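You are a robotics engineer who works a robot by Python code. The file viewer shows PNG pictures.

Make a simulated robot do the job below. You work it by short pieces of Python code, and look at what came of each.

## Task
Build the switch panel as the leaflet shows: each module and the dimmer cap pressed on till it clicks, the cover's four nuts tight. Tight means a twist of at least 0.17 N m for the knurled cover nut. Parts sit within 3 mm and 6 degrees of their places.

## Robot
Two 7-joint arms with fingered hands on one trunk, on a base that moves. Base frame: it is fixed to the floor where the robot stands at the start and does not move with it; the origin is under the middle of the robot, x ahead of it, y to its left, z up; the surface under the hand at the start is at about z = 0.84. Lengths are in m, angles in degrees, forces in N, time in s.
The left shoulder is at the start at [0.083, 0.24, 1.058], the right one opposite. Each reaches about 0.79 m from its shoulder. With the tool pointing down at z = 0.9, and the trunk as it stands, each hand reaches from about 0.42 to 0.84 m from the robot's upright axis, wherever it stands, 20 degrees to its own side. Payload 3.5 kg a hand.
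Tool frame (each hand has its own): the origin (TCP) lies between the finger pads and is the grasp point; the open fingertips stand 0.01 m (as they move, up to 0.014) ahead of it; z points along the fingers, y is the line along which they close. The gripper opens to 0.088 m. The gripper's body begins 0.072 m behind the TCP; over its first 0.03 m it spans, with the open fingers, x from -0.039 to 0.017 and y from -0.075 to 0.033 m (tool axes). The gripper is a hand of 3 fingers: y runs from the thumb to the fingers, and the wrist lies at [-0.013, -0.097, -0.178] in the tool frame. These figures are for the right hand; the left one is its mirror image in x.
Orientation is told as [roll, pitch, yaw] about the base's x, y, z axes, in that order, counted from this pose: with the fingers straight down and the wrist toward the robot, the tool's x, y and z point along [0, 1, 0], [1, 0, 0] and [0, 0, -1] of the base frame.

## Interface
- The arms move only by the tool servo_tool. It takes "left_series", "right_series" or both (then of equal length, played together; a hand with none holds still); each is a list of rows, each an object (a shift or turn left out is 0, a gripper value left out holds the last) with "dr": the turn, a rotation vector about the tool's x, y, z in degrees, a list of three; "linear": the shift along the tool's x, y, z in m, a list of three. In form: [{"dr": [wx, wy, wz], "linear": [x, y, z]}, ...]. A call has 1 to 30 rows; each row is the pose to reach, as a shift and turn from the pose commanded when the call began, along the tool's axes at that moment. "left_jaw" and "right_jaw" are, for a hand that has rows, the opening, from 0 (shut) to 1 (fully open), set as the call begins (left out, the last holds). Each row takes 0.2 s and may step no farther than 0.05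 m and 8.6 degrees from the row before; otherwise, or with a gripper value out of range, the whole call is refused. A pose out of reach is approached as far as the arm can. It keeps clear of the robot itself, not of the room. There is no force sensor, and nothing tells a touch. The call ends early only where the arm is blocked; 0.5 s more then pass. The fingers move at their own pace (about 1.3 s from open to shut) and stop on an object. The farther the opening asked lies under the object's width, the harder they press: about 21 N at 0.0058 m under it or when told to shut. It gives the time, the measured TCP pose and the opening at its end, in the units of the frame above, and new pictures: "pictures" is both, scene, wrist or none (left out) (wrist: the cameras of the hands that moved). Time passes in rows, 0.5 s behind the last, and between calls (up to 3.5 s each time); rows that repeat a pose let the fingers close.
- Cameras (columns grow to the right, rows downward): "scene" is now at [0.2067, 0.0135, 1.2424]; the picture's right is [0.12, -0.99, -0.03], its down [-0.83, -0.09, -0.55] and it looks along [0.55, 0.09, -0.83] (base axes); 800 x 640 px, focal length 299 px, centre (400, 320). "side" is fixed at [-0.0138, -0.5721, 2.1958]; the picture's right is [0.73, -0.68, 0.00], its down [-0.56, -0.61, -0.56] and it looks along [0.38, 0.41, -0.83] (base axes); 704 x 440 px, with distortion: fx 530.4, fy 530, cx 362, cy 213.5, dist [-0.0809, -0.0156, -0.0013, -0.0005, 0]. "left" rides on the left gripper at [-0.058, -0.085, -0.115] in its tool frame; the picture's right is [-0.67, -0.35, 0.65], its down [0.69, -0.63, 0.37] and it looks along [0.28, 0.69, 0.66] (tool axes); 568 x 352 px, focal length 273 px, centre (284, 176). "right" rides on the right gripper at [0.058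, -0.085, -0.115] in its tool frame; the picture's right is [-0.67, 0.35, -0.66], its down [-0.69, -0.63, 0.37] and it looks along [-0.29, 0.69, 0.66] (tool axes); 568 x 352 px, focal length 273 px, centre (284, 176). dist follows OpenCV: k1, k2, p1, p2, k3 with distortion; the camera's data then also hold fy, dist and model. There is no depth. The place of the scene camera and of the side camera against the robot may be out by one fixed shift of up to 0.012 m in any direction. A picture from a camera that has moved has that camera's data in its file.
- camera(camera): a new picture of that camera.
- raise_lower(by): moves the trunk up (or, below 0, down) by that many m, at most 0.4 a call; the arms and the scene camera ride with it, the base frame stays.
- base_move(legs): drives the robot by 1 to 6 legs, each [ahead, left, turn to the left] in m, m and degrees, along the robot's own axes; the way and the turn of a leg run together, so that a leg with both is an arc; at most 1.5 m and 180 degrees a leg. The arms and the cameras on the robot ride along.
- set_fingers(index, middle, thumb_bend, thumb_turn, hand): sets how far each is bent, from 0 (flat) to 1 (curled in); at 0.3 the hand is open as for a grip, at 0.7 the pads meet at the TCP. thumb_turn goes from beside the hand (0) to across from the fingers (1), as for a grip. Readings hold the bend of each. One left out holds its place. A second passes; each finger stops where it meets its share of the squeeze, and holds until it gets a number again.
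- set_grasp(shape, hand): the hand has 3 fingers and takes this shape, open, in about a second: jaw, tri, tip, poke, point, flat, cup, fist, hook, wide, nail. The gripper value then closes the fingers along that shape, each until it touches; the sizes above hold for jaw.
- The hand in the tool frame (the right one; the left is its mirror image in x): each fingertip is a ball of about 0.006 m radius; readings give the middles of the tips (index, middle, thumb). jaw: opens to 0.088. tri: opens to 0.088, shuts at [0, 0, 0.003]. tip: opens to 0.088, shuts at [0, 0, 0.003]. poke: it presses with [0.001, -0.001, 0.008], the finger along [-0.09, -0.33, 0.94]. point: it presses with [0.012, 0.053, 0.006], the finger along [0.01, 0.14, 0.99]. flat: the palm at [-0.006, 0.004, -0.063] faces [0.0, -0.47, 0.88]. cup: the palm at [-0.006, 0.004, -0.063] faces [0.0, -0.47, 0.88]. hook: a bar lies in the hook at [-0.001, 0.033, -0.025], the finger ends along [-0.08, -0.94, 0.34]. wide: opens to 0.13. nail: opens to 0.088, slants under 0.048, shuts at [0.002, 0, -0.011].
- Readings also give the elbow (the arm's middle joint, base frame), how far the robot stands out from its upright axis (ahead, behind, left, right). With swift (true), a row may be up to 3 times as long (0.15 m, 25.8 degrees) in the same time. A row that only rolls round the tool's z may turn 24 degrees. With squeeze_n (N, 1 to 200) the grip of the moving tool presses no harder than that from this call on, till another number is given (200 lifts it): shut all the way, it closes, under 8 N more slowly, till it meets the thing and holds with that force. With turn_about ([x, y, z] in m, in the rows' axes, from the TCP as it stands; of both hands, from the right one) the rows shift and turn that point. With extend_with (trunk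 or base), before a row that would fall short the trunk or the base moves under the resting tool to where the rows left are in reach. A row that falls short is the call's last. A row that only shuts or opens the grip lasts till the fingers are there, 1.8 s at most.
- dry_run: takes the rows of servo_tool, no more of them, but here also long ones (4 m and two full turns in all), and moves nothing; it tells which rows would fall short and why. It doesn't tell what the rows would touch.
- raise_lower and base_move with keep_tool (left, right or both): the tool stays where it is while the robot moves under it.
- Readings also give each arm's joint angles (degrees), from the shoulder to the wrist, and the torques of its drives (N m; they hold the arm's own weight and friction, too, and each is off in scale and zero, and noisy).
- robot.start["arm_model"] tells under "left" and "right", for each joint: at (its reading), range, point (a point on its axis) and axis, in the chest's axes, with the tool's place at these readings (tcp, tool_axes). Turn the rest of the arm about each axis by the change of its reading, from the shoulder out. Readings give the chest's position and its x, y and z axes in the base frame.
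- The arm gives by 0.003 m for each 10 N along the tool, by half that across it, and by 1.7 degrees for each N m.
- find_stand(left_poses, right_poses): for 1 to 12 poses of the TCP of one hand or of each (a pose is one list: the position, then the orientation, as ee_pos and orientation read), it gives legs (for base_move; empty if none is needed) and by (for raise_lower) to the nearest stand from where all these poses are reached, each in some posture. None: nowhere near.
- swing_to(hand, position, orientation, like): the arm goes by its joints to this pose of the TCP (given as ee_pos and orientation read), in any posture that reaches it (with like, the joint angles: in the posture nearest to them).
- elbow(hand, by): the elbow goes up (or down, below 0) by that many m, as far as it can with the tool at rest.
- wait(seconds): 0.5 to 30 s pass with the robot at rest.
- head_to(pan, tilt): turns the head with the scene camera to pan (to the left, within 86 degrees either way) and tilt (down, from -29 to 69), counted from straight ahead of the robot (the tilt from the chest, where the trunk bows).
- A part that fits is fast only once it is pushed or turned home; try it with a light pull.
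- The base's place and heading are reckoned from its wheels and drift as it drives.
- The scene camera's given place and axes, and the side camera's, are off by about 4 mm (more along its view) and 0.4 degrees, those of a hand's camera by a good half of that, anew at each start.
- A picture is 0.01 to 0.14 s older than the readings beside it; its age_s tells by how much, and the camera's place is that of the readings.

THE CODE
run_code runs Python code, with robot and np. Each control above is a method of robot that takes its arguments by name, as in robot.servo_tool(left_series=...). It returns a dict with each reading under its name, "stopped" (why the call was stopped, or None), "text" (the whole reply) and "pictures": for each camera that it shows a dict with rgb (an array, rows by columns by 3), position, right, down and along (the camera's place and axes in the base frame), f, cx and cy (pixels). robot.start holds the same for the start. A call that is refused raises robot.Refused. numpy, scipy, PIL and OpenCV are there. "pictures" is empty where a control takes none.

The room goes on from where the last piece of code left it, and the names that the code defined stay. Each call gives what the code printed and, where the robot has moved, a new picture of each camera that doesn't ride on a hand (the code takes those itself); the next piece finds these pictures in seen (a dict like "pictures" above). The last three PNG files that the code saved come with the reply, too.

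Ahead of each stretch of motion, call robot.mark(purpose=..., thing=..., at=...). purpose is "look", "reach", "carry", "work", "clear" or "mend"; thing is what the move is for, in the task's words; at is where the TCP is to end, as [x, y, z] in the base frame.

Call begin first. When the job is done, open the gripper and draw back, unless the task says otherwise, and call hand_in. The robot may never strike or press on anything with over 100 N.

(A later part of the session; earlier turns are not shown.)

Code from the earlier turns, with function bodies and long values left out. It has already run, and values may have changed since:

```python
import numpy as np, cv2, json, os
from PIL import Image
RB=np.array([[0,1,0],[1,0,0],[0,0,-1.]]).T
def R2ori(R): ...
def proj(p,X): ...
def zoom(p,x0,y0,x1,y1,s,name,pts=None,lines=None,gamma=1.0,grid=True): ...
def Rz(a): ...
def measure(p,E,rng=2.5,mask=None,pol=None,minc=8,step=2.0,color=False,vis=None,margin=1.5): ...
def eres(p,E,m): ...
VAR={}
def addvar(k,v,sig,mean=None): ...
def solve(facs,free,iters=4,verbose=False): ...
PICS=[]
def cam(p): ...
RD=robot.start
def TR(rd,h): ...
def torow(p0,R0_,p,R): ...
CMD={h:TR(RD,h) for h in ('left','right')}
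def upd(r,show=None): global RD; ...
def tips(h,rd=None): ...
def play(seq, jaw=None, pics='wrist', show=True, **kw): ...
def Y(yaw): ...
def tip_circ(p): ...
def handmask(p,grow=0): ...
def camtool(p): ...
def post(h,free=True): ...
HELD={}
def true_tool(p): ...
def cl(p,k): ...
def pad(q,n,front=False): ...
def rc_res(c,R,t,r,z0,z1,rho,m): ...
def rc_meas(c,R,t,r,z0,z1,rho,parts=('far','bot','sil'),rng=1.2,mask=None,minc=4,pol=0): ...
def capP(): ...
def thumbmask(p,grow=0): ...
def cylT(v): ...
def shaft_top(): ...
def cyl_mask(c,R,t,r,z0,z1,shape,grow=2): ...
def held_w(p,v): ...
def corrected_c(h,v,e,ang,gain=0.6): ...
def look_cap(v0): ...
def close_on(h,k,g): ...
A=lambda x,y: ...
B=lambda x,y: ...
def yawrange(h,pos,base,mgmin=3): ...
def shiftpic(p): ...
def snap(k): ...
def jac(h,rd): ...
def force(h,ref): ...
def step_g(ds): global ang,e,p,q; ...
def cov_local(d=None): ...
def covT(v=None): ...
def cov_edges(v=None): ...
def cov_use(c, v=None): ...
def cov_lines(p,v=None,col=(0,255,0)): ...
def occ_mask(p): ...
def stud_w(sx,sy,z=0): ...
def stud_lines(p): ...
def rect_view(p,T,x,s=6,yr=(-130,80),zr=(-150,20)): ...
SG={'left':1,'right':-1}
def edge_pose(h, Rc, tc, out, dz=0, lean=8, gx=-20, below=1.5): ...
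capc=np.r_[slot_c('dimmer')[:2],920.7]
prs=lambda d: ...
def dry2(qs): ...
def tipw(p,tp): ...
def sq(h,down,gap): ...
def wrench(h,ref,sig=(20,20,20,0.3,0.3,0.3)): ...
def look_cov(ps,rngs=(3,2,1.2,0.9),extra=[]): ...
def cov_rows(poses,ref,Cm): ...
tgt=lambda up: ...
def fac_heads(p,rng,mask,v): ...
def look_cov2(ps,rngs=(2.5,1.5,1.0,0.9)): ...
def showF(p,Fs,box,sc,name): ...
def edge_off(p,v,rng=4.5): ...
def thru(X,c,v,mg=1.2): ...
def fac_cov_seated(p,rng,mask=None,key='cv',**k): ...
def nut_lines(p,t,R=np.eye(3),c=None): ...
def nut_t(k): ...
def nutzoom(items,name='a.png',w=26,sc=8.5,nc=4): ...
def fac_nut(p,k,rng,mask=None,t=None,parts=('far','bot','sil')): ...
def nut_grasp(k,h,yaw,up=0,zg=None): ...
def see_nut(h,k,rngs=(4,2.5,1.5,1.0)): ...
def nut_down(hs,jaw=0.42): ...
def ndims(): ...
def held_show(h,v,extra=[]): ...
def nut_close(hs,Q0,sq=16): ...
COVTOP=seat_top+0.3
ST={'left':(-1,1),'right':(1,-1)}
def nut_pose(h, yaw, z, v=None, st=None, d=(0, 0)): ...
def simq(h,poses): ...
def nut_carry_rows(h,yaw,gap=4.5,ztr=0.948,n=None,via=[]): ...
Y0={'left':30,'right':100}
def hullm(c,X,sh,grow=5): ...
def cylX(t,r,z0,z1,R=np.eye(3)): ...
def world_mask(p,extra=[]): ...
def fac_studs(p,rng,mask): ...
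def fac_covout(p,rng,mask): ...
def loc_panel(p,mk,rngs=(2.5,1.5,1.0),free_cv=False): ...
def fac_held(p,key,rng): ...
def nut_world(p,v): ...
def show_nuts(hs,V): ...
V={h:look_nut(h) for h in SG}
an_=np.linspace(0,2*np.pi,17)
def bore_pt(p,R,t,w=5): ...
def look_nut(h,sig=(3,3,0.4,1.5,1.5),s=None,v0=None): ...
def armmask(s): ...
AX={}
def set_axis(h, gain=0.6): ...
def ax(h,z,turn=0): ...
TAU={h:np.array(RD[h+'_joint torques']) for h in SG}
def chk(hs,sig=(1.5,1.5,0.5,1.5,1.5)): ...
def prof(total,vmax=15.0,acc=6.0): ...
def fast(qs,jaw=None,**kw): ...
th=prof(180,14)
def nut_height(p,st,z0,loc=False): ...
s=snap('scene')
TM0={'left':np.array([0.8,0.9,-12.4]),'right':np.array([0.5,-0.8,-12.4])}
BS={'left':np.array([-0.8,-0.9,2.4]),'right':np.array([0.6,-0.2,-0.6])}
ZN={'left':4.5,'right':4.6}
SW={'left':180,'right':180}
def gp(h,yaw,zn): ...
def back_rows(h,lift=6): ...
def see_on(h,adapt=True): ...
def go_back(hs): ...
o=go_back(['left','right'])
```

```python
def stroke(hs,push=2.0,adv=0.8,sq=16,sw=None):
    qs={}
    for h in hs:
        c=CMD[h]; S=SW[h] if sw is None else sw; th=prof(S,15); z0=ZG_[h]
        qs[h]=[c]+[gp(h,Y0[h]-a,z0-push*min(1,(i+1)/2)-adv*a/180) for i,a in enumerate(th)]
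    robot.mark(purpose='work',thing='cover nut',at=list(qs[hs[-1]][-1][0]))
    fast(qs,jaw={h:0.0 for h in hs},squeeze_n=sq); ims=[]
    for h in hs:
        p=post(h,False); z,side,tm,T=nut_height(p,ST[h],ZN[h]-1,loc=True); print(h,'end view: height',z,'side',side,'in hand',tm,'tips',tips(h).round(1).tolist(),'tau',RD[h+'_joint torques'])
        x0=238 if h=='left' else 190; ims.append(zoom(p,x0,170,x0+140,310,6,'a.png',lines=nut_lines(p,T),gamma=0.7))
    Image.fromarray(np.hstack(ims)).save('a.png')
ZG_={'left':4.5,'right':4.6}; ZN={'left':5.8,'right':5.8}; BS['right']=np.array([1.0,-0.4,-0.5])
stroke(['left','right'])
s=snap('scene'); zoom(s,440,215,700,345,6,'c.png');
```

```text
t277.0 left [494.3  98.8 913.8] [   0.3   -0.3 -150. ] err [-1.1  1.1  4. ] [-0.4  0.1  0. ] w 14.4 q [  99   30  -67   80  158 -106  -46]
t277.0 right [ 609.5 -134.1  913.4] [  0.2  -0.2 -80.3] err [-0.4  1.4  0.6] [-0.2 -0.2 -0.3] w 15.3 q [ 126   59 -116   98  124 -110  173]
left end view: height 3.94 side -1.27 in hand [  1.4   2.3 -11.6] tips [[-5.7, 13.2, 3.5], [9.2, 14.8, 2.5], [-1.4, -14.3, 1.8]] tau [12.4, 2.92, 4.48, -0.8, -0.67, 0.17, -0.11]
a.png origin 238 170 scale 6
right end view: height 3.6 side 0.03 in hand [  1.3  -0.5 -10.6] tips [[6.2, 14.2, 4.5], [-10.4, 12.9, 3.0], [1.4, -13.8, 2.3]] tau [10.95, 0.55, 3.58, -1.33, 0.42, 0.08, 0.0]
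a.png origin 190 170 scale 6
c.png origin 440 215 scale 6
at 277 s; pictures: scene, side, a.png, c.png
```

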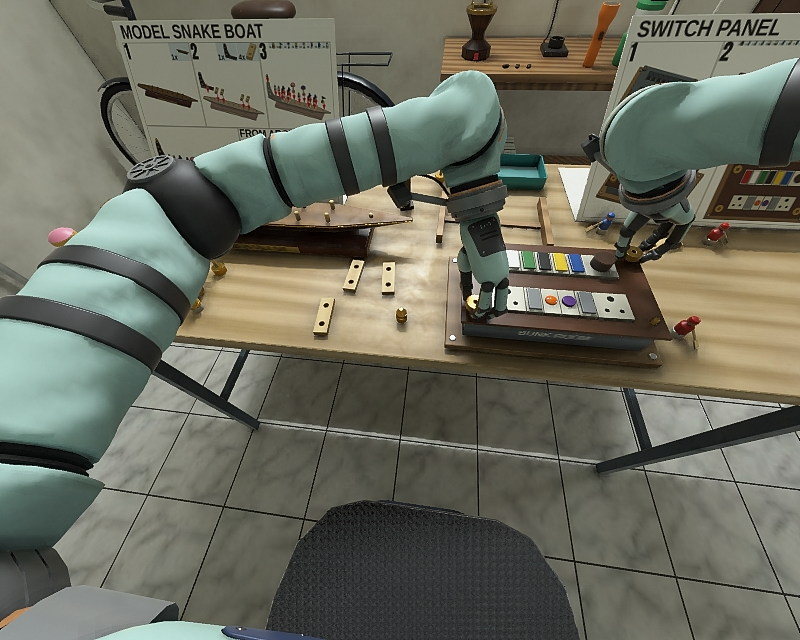

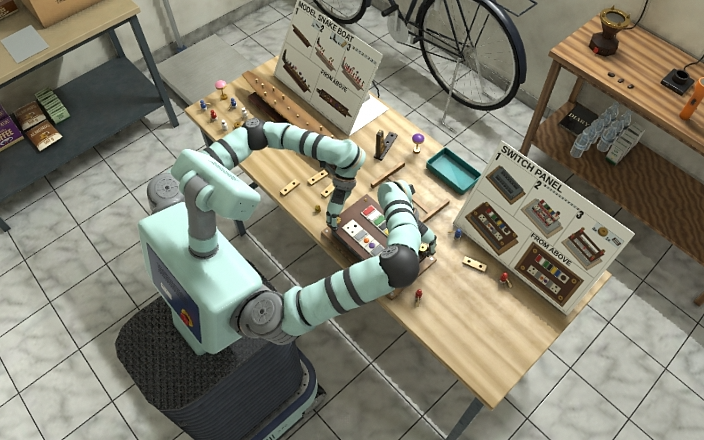

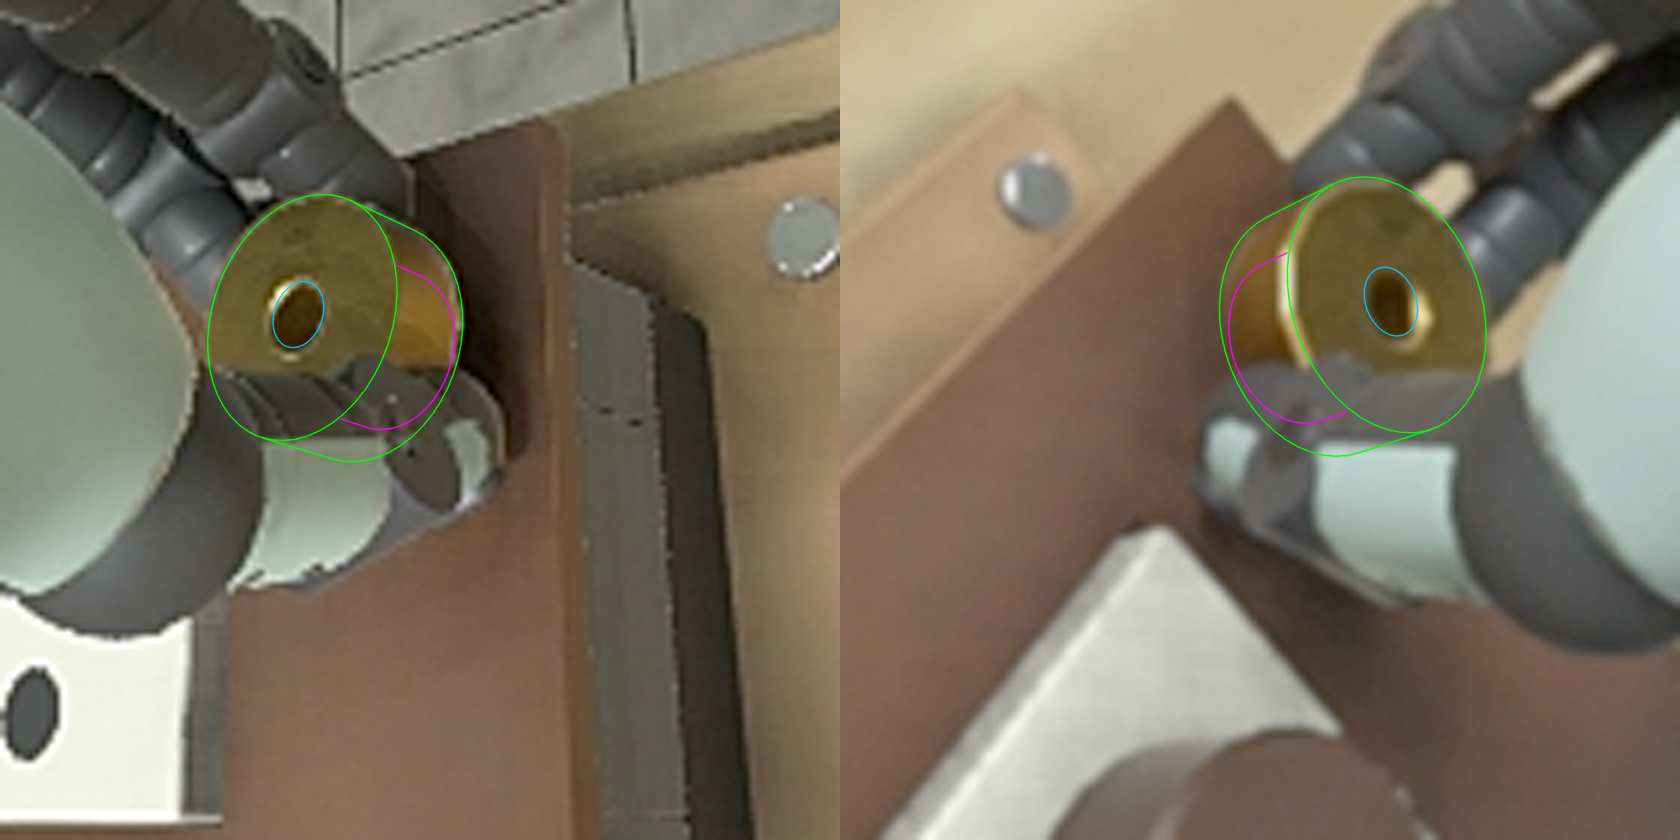

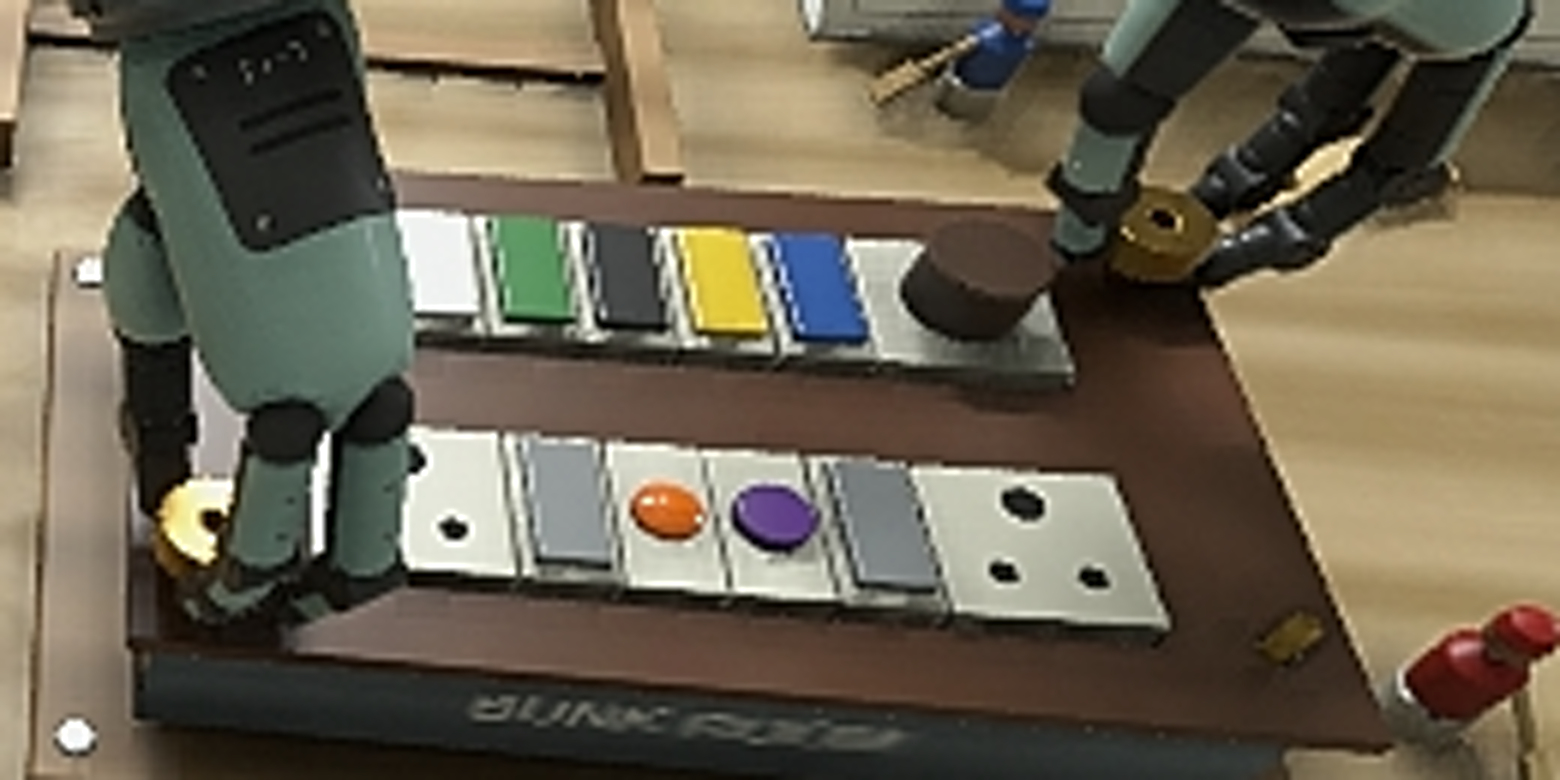

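```python
def back_rows(h,lift=4.5):
    c=CMD[h]; y1=Y0[h]-SW[h]; th=prof(SW[h],20,8); L=[min(lift,3+0.8*i,0.9*(len(th)-1-i)+0.9) for i in range(len(th))]
    g=gp(h,y1,ZN[h]+2.2)
    return [(np.r_[c[0][:2],(gp(h,y1,ZN[h])[0][2]+c[0][2])/2],c[1]),g]+[gp(h,y1+a,ZN[h]+l) for a,l in zip(th,L)]+[gp(h,Y0[h],ZN[h])]
ZN={'left':4.8,'right':4.8}; o=go_back(['left','right']); HIST={h:[5.8,o[h][0]] for h in SG}
```

```text
Traceback (most recent call last):
  File "code139", line 5, in <module>
    ZN={'left':4.8,'right':4.8}; o=go_back(['left','right']); HIST={h:[5.8,o[h][0]] for h in SG}
                                   ~~~~~~~^^^^^^^^^^^^^^^^^^
  File "code137", line 16, in go_back
    fast({h:back_rows(h) for h in hs},jaw={h:0.40 for h in hs}); o={h:see_on(h) for h in hs}
    ~~~~^^^^^^^^^^^^^^^^^^^^^^^^^^^^^^^^^^^^^^^^^^^^^^^^^^^^^^^
  File "code135", line 9, in fast
    if not t.startswith('every row'): raise RuntimeError(t)
                                      ^^^^^^^^^^^^^^^^^^^^^
RuntimeError: left hand would fall short: row 13, 14 (row 13: joint 5 at its end (1 is at the shoulder); short by 0.002 m and 165.0 degrees; another posture of the arm reaches the last pose; with extend_with the robot looks for a place from which the rows are in reach)
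left fingertips at the last pose, as now bent (base frame): [[0.509, 0.096, 0.911], [0.503, 0.11, 0.912], [0.483, 0.087, 0.913]]
right fingertips at the last pose, as now bent (base frame): [[0.601, -0.124, 0.911], [0.617, -0.122, 0.912], [0.61, -0.15, 0.913]]
at 277 s; pictures: scene, side
```

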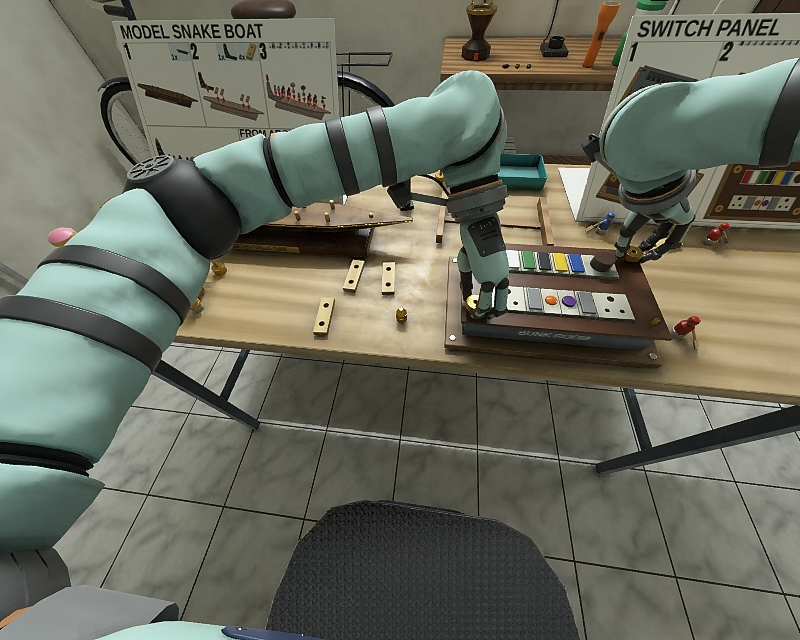

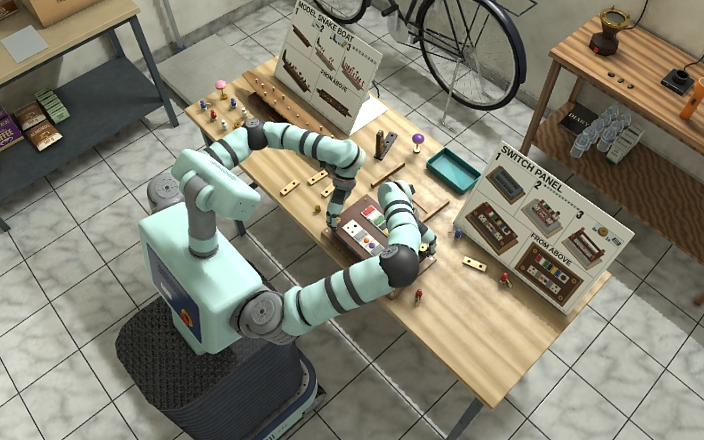

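```python
def series(h,q):
    out=[]; pv=np.zeros(3)
    for p_,R_ in q:
        r=torow(*CMD[h],p_,R_); d=np.array(r['dr'],float); n=np.linalg.norm(d)
        if n>90:
            d2=d*(n-360)/n
            if np.linalg.norm(d2-pv)<np.linalg.norm(d-pv): d=d2
        pv=d; r['dr']=[float(x) for x in d]; out.append(r)
    return out
def dry2(qs): return robot.dry_run(**{h+'_series':series(h,q) for h,q in qs.items()})['text']
def dry(h,q): return dry2({h:q})
def play(seq,jaw=None,pics='wrist',show=True,**kw):
    a=dict(kw)
    for h,q in seq.items():
        a[h+'_series']=series(h,q); j=jaw.get(h) if isinstance(jaw,dict) else jaw
        if j is not None: a[h+'_jaw']=float(j)
    if pics: a['pictures']=pics
    r=robot.servo_tool(**a)
    for h,q in seq.items(): CMD[h]=q[-1] if not r.get('stopped') else TR(r,h)
    return upd(r,list(seq) if show else None)
def fast(qs,jaw=None,**kw):
    n=max(len(x) for x in qs.values()); qs={h:pad(x,n) for h,x in qs.items()}; t=dry2(qs)
    if not t.startswith('every row'): raise RuntimeError(t)
    r=play(qs,jaw,**kw)
    if r.get('stopped'): raise RuntimeError('stopped')
    return r
o=go_back(['left','right']); HIST={h:[5.8,o[h][0]] for h in SG}
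```

```text
t280.2 left [494.4  94.7 915.7] [-0.2  0.2 30.2] err [-0.5 -0.6  2.8] [-0.3  0.1  0.2] w 35.1 q [ 139   24 -104  107  120  -97  167]
t280.2 right [ 608.8 -136.7  915.7] [ -0.1   0.1 100.1] err [ 0.3  0.  -0.1] [-0.1 -0.1  0.1] w 35.1 q [ 90  72 -70  76 161 -97 -50]
left nut height 5.22 side 0.17 in hand [  0.9  -0.1 -12. ] true-cmd [-1.3 -0.1  2.4]
b.png origin 238 170 scale 6
right nut height 5.3 side -0.25 in hand [ -0.1  -1.1 -11.8] true-cmd [ 0.6  0.2 -0.6]
b.png origin 190 170 scale 6
at 280 s; pictures: scene, side, b.png
```

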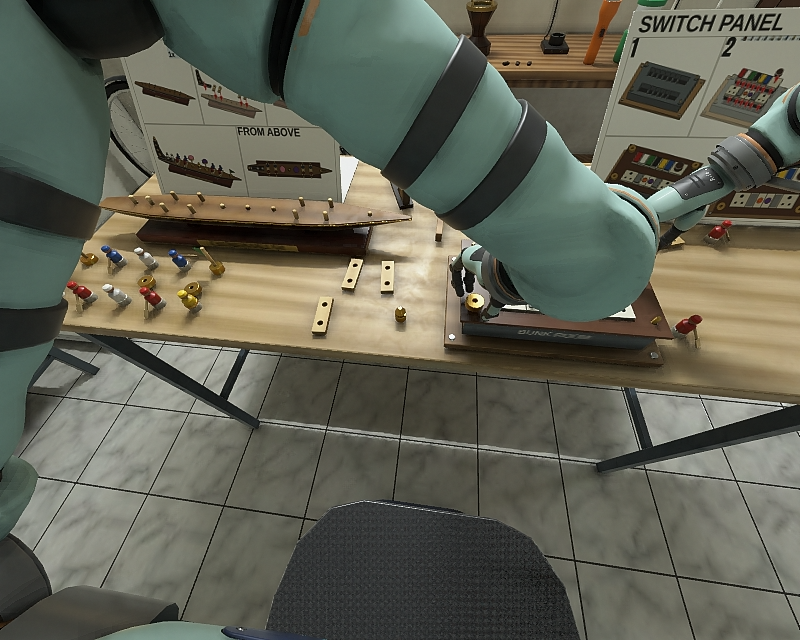

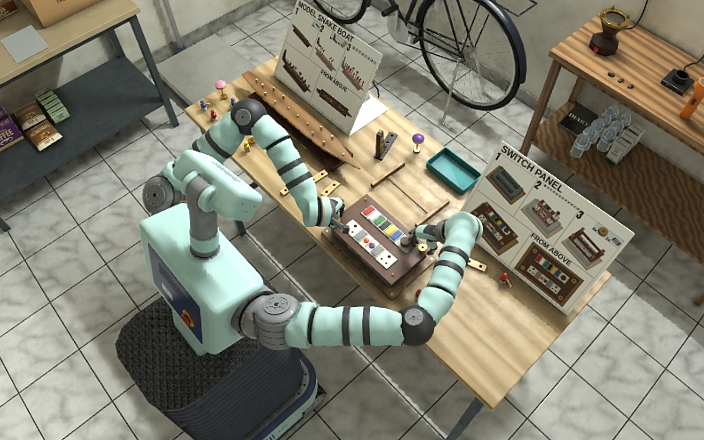

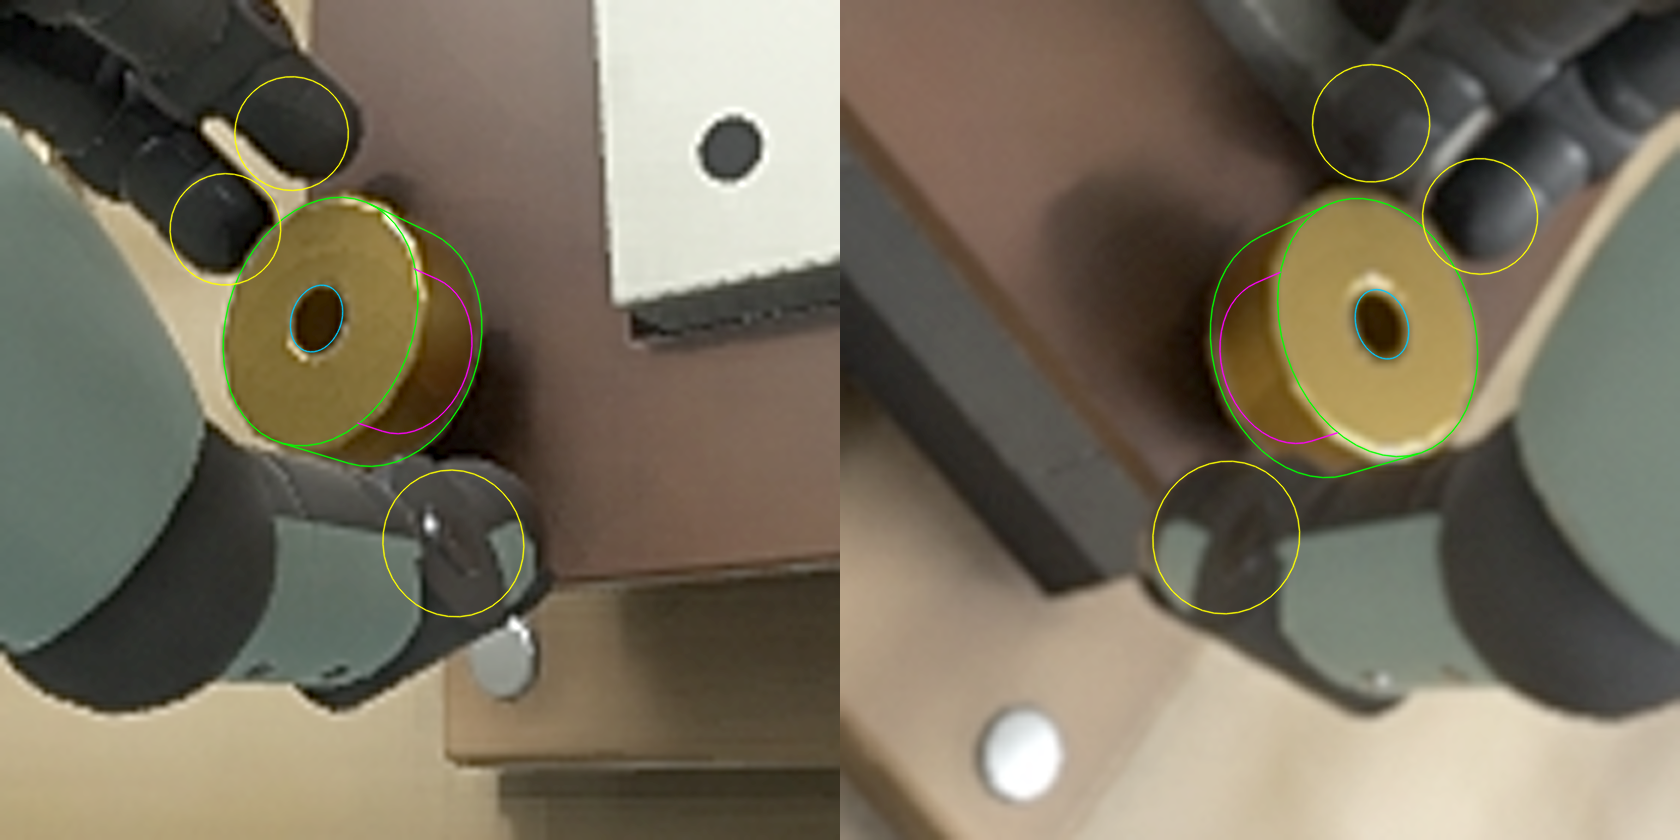

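```python
BS['left']=np.array([-1.0,-0.4,2.4]); BS['right']=np.array([0.7,0.0,-0.5])
TH=np.array([-23.5,0,-8.3])   # thumb's lowest point in the upright hand frame, jaw 0.40
YC={'left':30,'right':60}; RC=8.3; PH0={}
def cr(h,ph,ztop,yaw=None,r=RC):
    R=Rz(YC[h] if yaw is None else yaw); c=stud_w(*ST[h])[:2]+r*np.array([np.cos(np.radians(ph)),np.sin(np.radians(ph))])
    return (np.r_[c,COVTOP+14.1+ztop]-R@TH-BS[h])/1000,R@RB
def crank_rows(h,z0,turns,press=4.0,n=8,pitch=1.05):
    a=360.0/n*np.arange(1,int(round(turns*n))+1); ph=PH0[h]
    return [cr(h,ph-x,max(z0-pitch*x/360,0)-press,r=RC*1.04) for x in a]
def crank_in(h,z0,press=4.0):
    PH0[h]=YC[h]+SG[h]*90; c=CMD[h]; y0=R2ori(c[1])[2]; e=cr(h,PH0[h],z0); out=[]
    for f_,dz,fy in[(0,-1,0.2),(0.1,7,0.4),(0.55,9,0.6),(0.92,6,0.8),(1,0.5,1)]:
        out.append((np.r_[c[0][:2]+(e[0][:2]-c[0][:2])*f_,e[0][2]+dz/1000],Y(y0+(YC[h]-y0)*fy)))
    return out+[cr(h,PH0[h],z0-press)]
qs={h:crank_in(h,5.2)+crank_rows(h,5.2,3) for h in SG}
print(len(qs['left']),dry2(qs)); print([(p_[0]*1000).round(0).tolist() for p_ in qs['right'][:9]],CMD['right'][0])
for p_,R_ in qs['right'][:7]:
    T=tips('right')@R_.T+p_*1000; print((np.linalg.norm(T[:,:2]-capc[:2],axis=1)-13.8-6).round(0),(T[:,2]-6).round(0),(np.linalg.norm(T[:,:2]-stud_w(1,-1)[:2],axis=1)-18).round(0))
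```

```text
30 every row is in reach
left fingertips at the last pose, as now bent (base frame): [[0.534, 0.123, 0.915], [0.527, 0.135, 0.914], [0.49, 0.103, 0.916]]
right fingertips at the last pose, as now bent (base frame): [[0.636, -0.098, 0.915], [0.649, -0.104, 0.916], [0.616, -0.141, 0.917]]
[[608.0, -137.0, 925.0], [610.0, -135.0, 933.0], [619.0, -128.0, 935.0], [627.0, -122.0, 932.0], [628.0, -120.0, 927.0], [628.0, -120.0, 922.0], [623.0, -124.0, 922.0], [617.0, -124.0, 922.0], [613.0, -118.0, 922.0]] [ 0.6085 -0.1367  0.9158]
[ 8. 17. 54.] [915. 916. 917.] [6. 6. 6.]
[ 8. 21. 52.] [923. 924. 925.] [7. 8. 5.]
[13. 28. 46.] [925. 926. 927.] [16. 19. -3.]
[22. 37. 41.] [922. 923. 924.] [25. 29. -8.]
[26. 41. 38.] [916. 918. 919.] [ 28.  31. -11.]
[26. 41. 38.] [912. 913. 914.] [ 28.  31. -11.]
[22. 37. 39.] [911. 913. 914.] [ 22.  25. -10.]
at 280 s; pictures: scene, side
```

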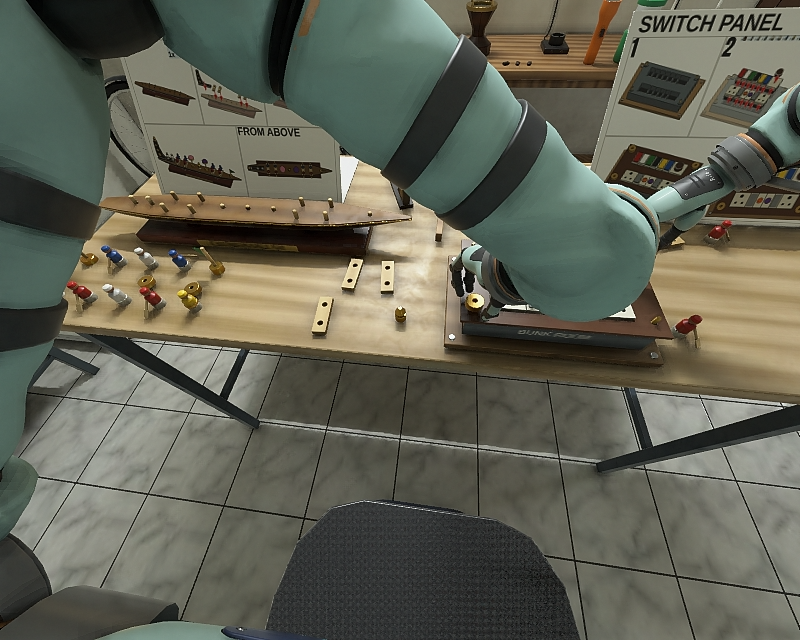

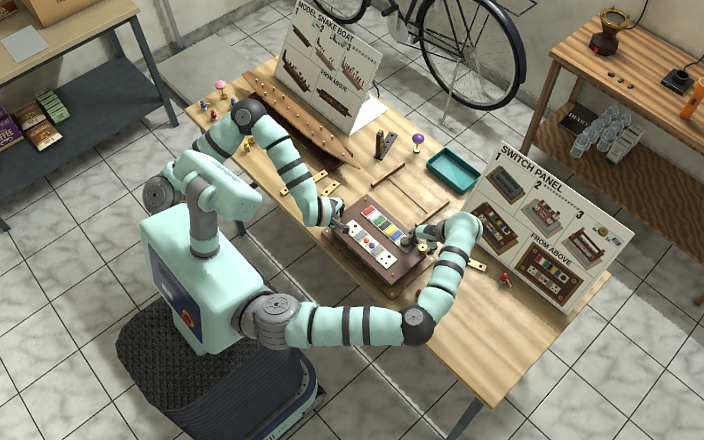

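```python
RC=7.8
def cr(h,ph,ztop,yaw=None,r=None):
    r=r or RC; R=Rz(YC[h] if yaw is None else yaw); c=stud_w(*ST[h])[:2]+r*np.array([np.cos(np.radians(ph)),np.sin(np.radians(ph))])
    return (np.r_[c,COVTOP+14.1+ztop]-R@TH-BS[h])/1000,R@RB
qs={h:crank_in(h,5.2)+crank_rows(h,5.2,2) for h in SG}
robot.mark(purpose='work',thing='cover nut',at=list(qs['right'][-1][0]))
fast(qs)
def see_crank(hs,z0):
    ims=[]
    for h in hs:
        p=post(h,False); t0=np.r_[stud_w(*ST[h])[:2],COVTOP+z0]; loc_panel(p,handmask(p)|world_mask(p,[cylX(t0,13,0,15)])); z,side,tm,T=nut_height(p,ST[h],z0); R,t=true_tool(p); tw=tipw(p,tips(h))[2]-t0
        print(h,'height',z,'side',side,'thumb centre - nut axis',tw[:2].round(1),'thumb centre z over cover',round(tw[2]+z0,1),'true-cmd',(t-CMD[h][0]*1000).round(1),'F',wrench(h,TAU[h])[:3].round(1))
        u=proj(cam(p),((t0+[0,0,10])/1000)[None])[0]; x0=int(u[0]-60); y0=int(min(u[1]-65,352-120)); ims.append(zoom(p,x0,y0,x0+120,y0+120,7,'b.png',lines=nut_lines(p,np.r_[t0[:2],COVTOP+5.25])+tip_circ(p),gamma=0.7))
    Image.fromarray(np.hstack(ims)).save('b.png')
see_crank(['left','right'],3.5)
```

```text
t285.0 left [507.9 115.2 926. ] [-0.4  0.6 29.8] err [-3.7  0.4  8.8] [-0.6  0.3 -0.2] w 35.1 q [ 137   28 -104  107  119  -97  163]
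t285.0 right [ 625.8 -119.5  926.3] [ 0.1  0.2 59.4] err [-2.5  0.7  6.2] [-0.1  0.2 -0.6] w 35.6 q [ 91  80 -73  91 136 -65 -16]
left height 4.87 side -0.08 thumb centre - nut axis [-2.4  2.6] thumb centre z over cover 26.7 true-cmd [-3.2  1.1  9.2] F [  1.6  -4.5 -15.1]
b.png origin 280 185 scale 7
right height 3.98 side 0.19 thumb centre - nut axis [-2.5  0.2] thumb centre z over cover 25.4 true-cmd [-2.1  0.5  5.2] F [  6.9   1.6 -15.2]
b.png origin 176 190 scale 7
at 285 s; pictures: scene, side, b.png
```

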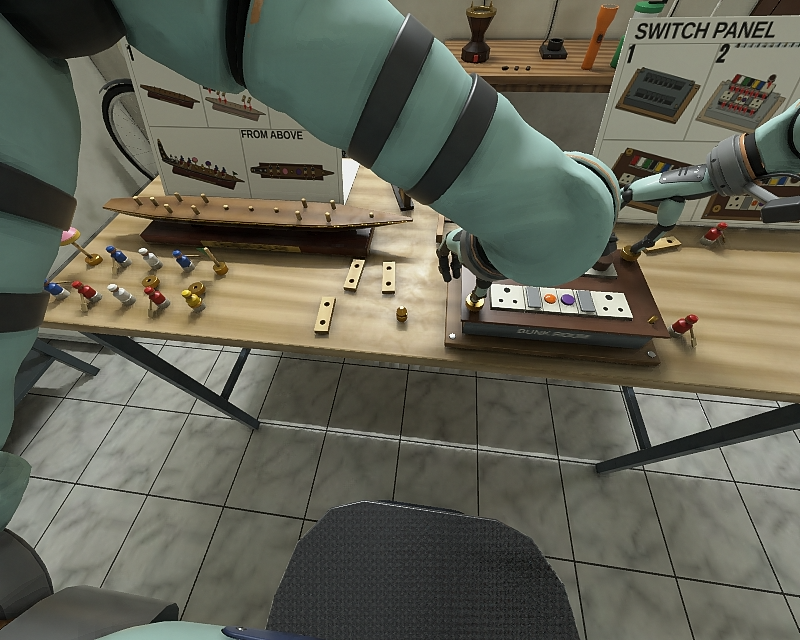

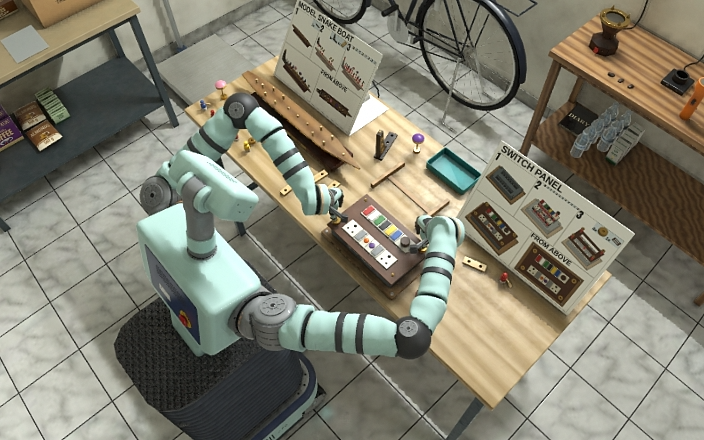

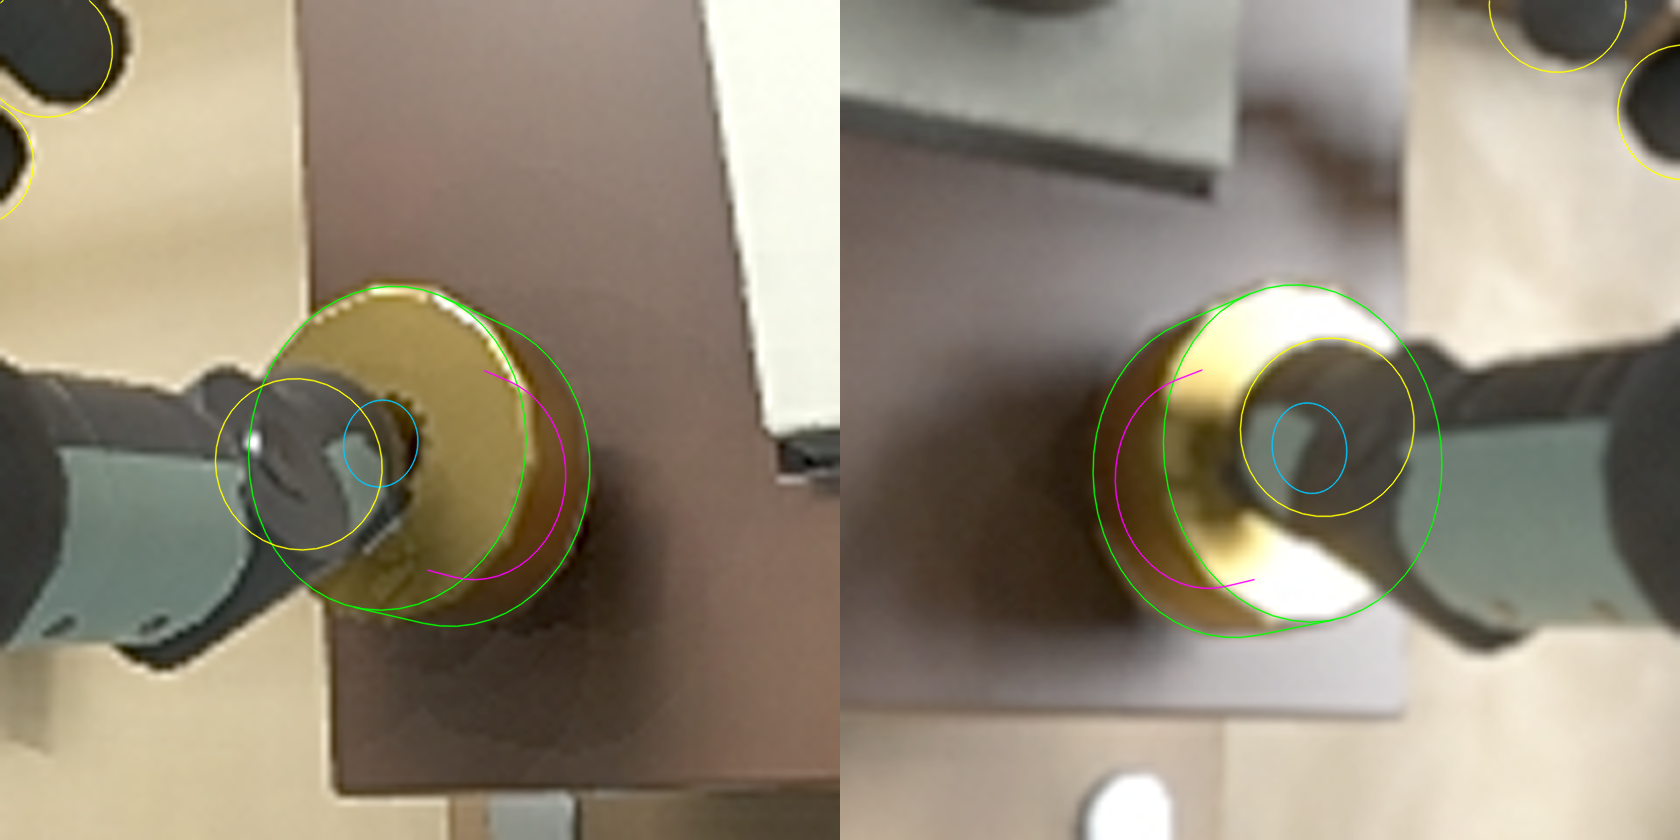

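```python
THC=np.array([-23.5,0,-2.0]); YC={'left':30,'right':45}
def rim(h,ph,zc,r,yaw=None,ecc=1.5):
    yaw=YC[h] if yaw is None else yaw; R=Rz(yaw); c=stud_w(*ST[h])[:2]+r*np.array([np.cos(np.radians(ph)),np.sin(np.radians(ph))])+(R@[0,SG[h]*ecc,0])[:2]
    return (np.r_[c,COVTOP+zc]-R@THC-BS[h])/1000,R@RB
def rim_rows(h,z0,orbits,n=9,r=14.3):
    a=360.0/n*np.arange(1,int(round(orbits*n))+1); zc=lambda x: max(z0-1.6*x/360+9.5,11.0)
    return [rim(h,YC[h]+180-x,zc(x),r) for x in a]
qs={}
for h in SG:
    c=CMD[h]; y0=R2ori(c[1])[2]; ph=YC[h]+180; t=TR(RD,h)[0]-BS[h]/1000; yw=lambda f_: y0+(YC[h]-y0)*f_
    qs[h]=[(t+[0,0,0.002],Y(yw(0.1))),rim(h,ph,30,9,yw(0.4),0),rim(h,ph,28.5,21,yw(0.7),0),rim(h,ph,21,23,yw(1),0),rim(h,ph,14.5,21.5,None,0),rim(h,ph,14,14.8)]+rim_rows(h,4.5,2)
    print([(p_[0]*1000).round(0).tolist() for p_ in qs[h][:8]])
    for p_,R_ in qs[h][5:15]:
        T=tips(h)@R_.T+p_*1000; print(T[:2].round(0).tolist(),end=' ')
    print()
print(dry2(qs))
```

```text
[[509.0, 116.0, 926.0], [508.0, 103.0, 928.0], [498.0, 97.0, 926.0], [496.0, 96.0, 919.0], [497.0, 97.0, 912.0], [502.0, 102.0, 912.0], [501.0, 112.0, 912.0], [506.0, 120.0, 911.0]]
[[526.0, 110.0, 909.0], [518.0, 121.0, 907.0]] [[524.0, 120.0, 909.0], [517.0, 131.0, 907.0]] [[529.0, 128.0, 909.0], [522.0, 139.0, 906.0]] [[539.0, 132.0, 908.0], [531.0, 143.0, 906.0]] [[548.0, 128.0, 908.0], [540.0, 139.0, 906.0]] [[553.0, 120.0, 908.0], [545.0, 131.0, 906.0]] [[551.0, 110.0, 908.0], [543.0, 121.0, 906.0]] [[543.0, 104.0, 908.0], [536.0, 115.0, 906.0]] [[534.0, 104.0, 908.0], [526.0, 115.0, 905.0]] [[526.0, 110.0, 907.0], [519.0, 121.0, 905.0]] 
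[[625.0, -120.0, 929.0], [617.0, -124.0, 931.0], [610.0, -133.0, 929.0], [610.0, -136.0, 922.0], [611.0, -135.0, 915.0], [617.0, -131.0, 915.0], [613.0, -122.0, 914.0], [615.0, -113.0, 914.0]]
[[629.0, -111.0, 910.0], [640.0, -122.0, 912.0]] [[625.0, -102.0, 910.0], [636.0, -112.0, 911.0]] [[627.0, -92.0, 910.0], [638.0, -103.0, 911.0]] [[635.0, -86.0, 909.0], [646.0, -97.0, 911.0]] [[645.0, -87.0, 909.0], [656.0, -98.0, 911.0]] [[652.0, -94.0, 909.0], [663.0, -105.0, 911.0]] [[653.0, -104.0, 909.0], [664.0, -115.0, 911.0]] [[647.0, -112.0, 909.0], [658.0, -123.0, 910.0]] [[638.0, -115.0, 909.0], [649.0, -125.0, 910.0]] [[629.0, -110.0, 908.0], [640.0, -121.0, 910.0]] 
every row is in reach
left fingertips at the last pose, as now bent (base frame): [[0.525, 0.109, 0.907], [0.518, 0.121, 0.906], [0.486, 0.084, 0.909]]
right fingertips at the last pose, as now bent (base frame): [[0.63, -0.111, 0.907], [0.641, -0.12, 0.908], [0.595, -0.143, 0.909]]
at 285 s; pictures: scene, side
```

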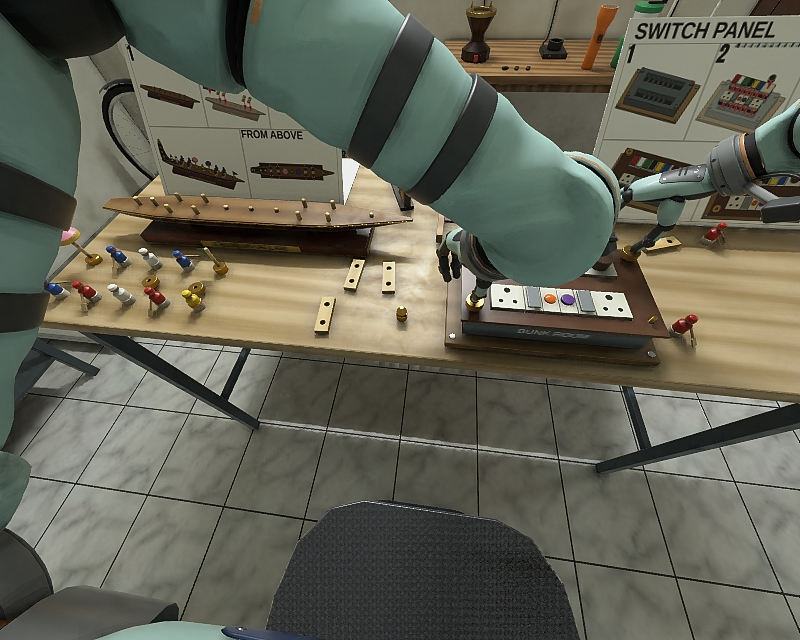

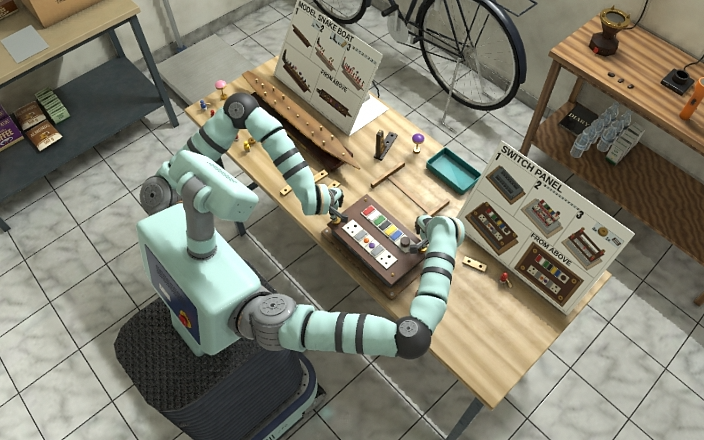

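```python
robot.mark(purpose='work',thing='cover nut',at=list(qs['right'][-1][0]))
fast(qs); see_crank(['left','right'],2.5); print(tips('left').round(1).tolist(),tips('right').round(1).tolist())
```

```text
t290.4 left [501.2 101.3 910. ] [-0.1 -0.1 29.9] err [-1.4 -0.6  1.3] [-0.  -0.1 -0.1] w 35.7 q [ 137   24 -105  107  118  -97  166]
t290.4 right [ 617.1 -130.7  910.9] [ 0.  -0.1 44.7] err [ 0.   0.4 -0.7] [ 0.1 -0.1 -0.3] w 36.2 q [ 91  85 -78 102 120 -53   2]
left height 4.31 side -0.06 thumb centre - nut axis [-15.7  -8.9] thumb centre z over cover 10.0 true-cmd [-1.4 -1.4  2.7] F [0.  3.3 2. ]
b.png origin 241 170 scale 7
right height 3.69 side 1.7 thumb centre - nut axis [-11.7 -14. ] thumb centre z over cover 10.1 true-cmd [ 0.4  0.4 -1.3] F [ 3.7  2.2 -3.2]
b.png origin 209 170 scale 7
[[-4.5, 24.6, 2.7], [8.9, 23.6, 4.9], [-0.8, -26.4, 3.4]] [[6.1, 23.1, 4.6], [-9.2, 23.1, 3.0], [-0.7, -27.4, 2.1]]
at 290 s; pictures: scene, side, b.png
```

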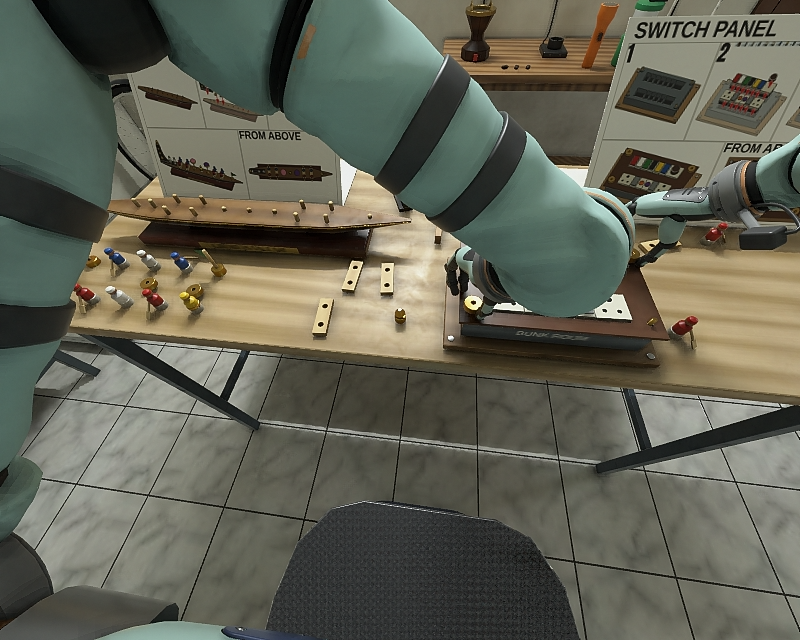

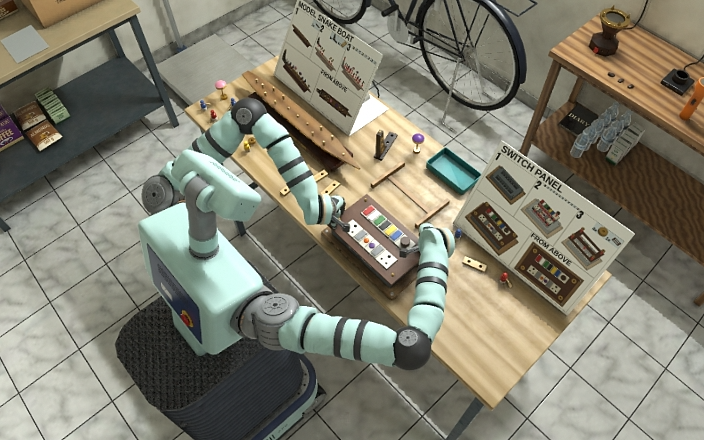

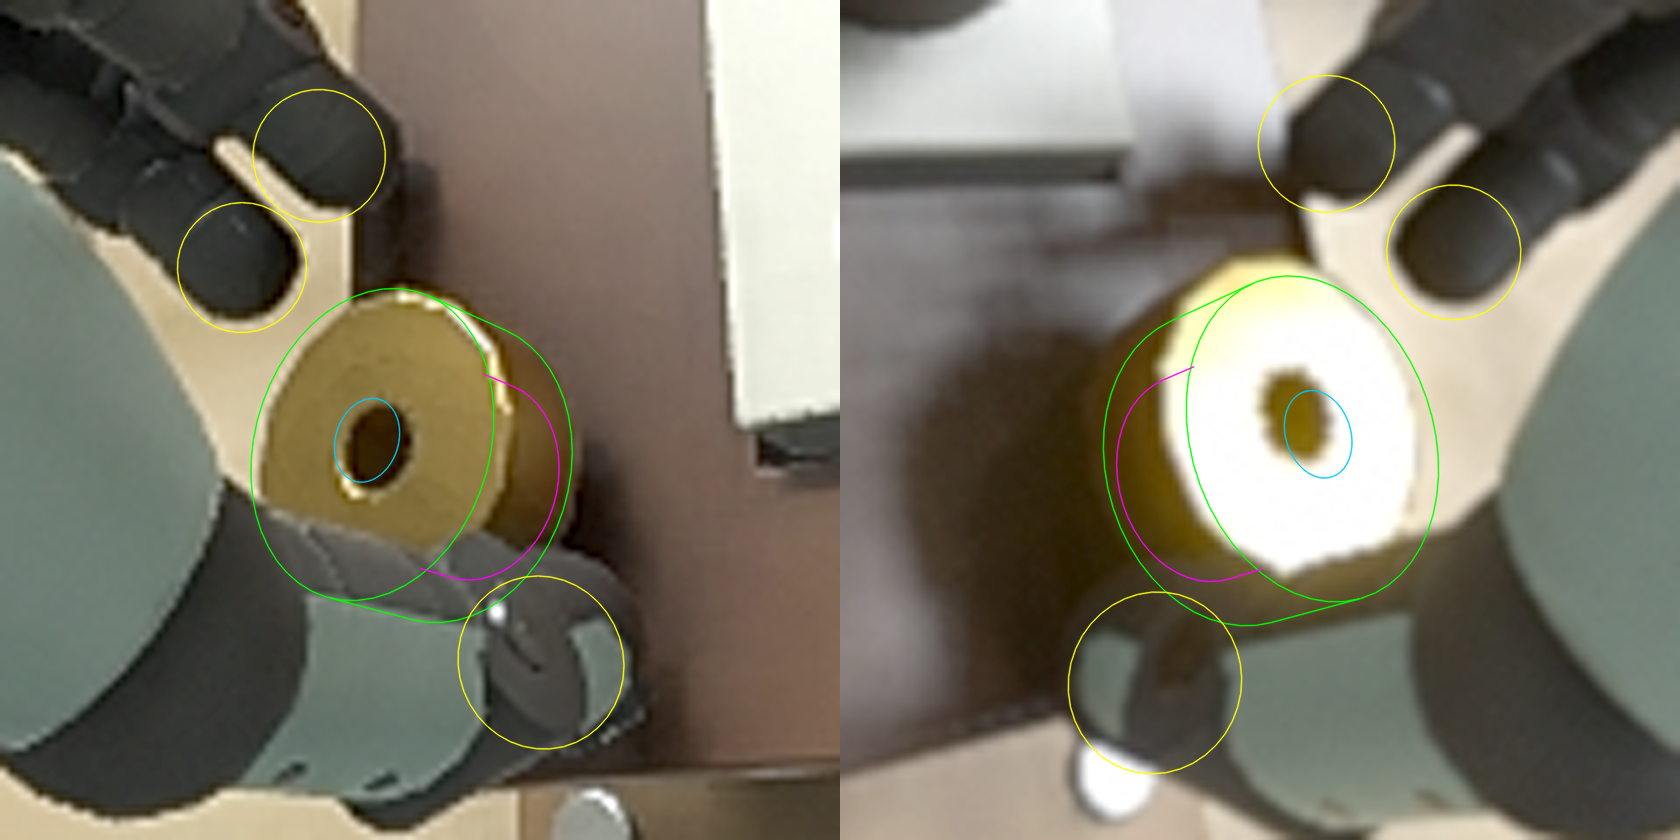

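```python
def rim_rows(h,z0,orbits,n=8,r=10.0,ecc=2.0):
    a=360.0/n*np.arange(1,int(round(orbits*n))+1); zc=lambda x: max(z0-1.6*x/360+9.0,10.3)
    return [rim(h,YC[h]+180-x,zc(x),r,None,ecc) for x in a]
qs={h:[rim(h,YC[h]+180,12.3,10.5,None,2.0)]+rim_rows(h,4.0,2) for h in SG}
robot.mark(purpose='work',thing='cover nut',at=list(qs['right'][-1][0]))
fast(qs,squeeze_n=200); see_crank(['left','right'],2.0); print(tips('left').round(1).tolist(),tips('right').round(1).tolist())
```

```text
t294.3 left [501.6 103.9 910.9] [-0.1  0.  29.4] err [-4.4 -0.6  2.9] [-0.1 -0.  -0.6] w 35.1 q [ 137   25 -104  107  118  -97  165]
t294.3 right [ 616.8 -125.7  910.2] [ 0.2 -0.1 44.3] err [-3.7  2.7 -0.7] [ 0.2  0.1 -0.7] w 33.2 q [ 93  85 -78 101 120 -53   3]
left height 3.74 side -0.05 thumb centre - nut axis [ -8.8 -14.1] thumb centre z over cover 10.7 true-cmd [-4.9 -0.6  3.1] F [2.1 3.2 1.7]
b.png origin 246 169 scale 7
right height 2.43 side -0.06 thumb centre - nut axis [-14.5   3.1] thumb centre z over cover 10.6 true-cmd [-4.2  1.9 -1. ] F [18.7 -6.8 -3.6]
b.png origin 212 177 scale 7
[[-4.5, 24.6, 2.7], [8.9, 23.6, 4.9], [-11.8, -24.6, 2.5]] [[6.1, 23.1, 4.6], [-9.2, 23.1, 3.0], [9.4, -19.5, 1.3]]
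at 294 s; pictures: scene, side, b.png
```

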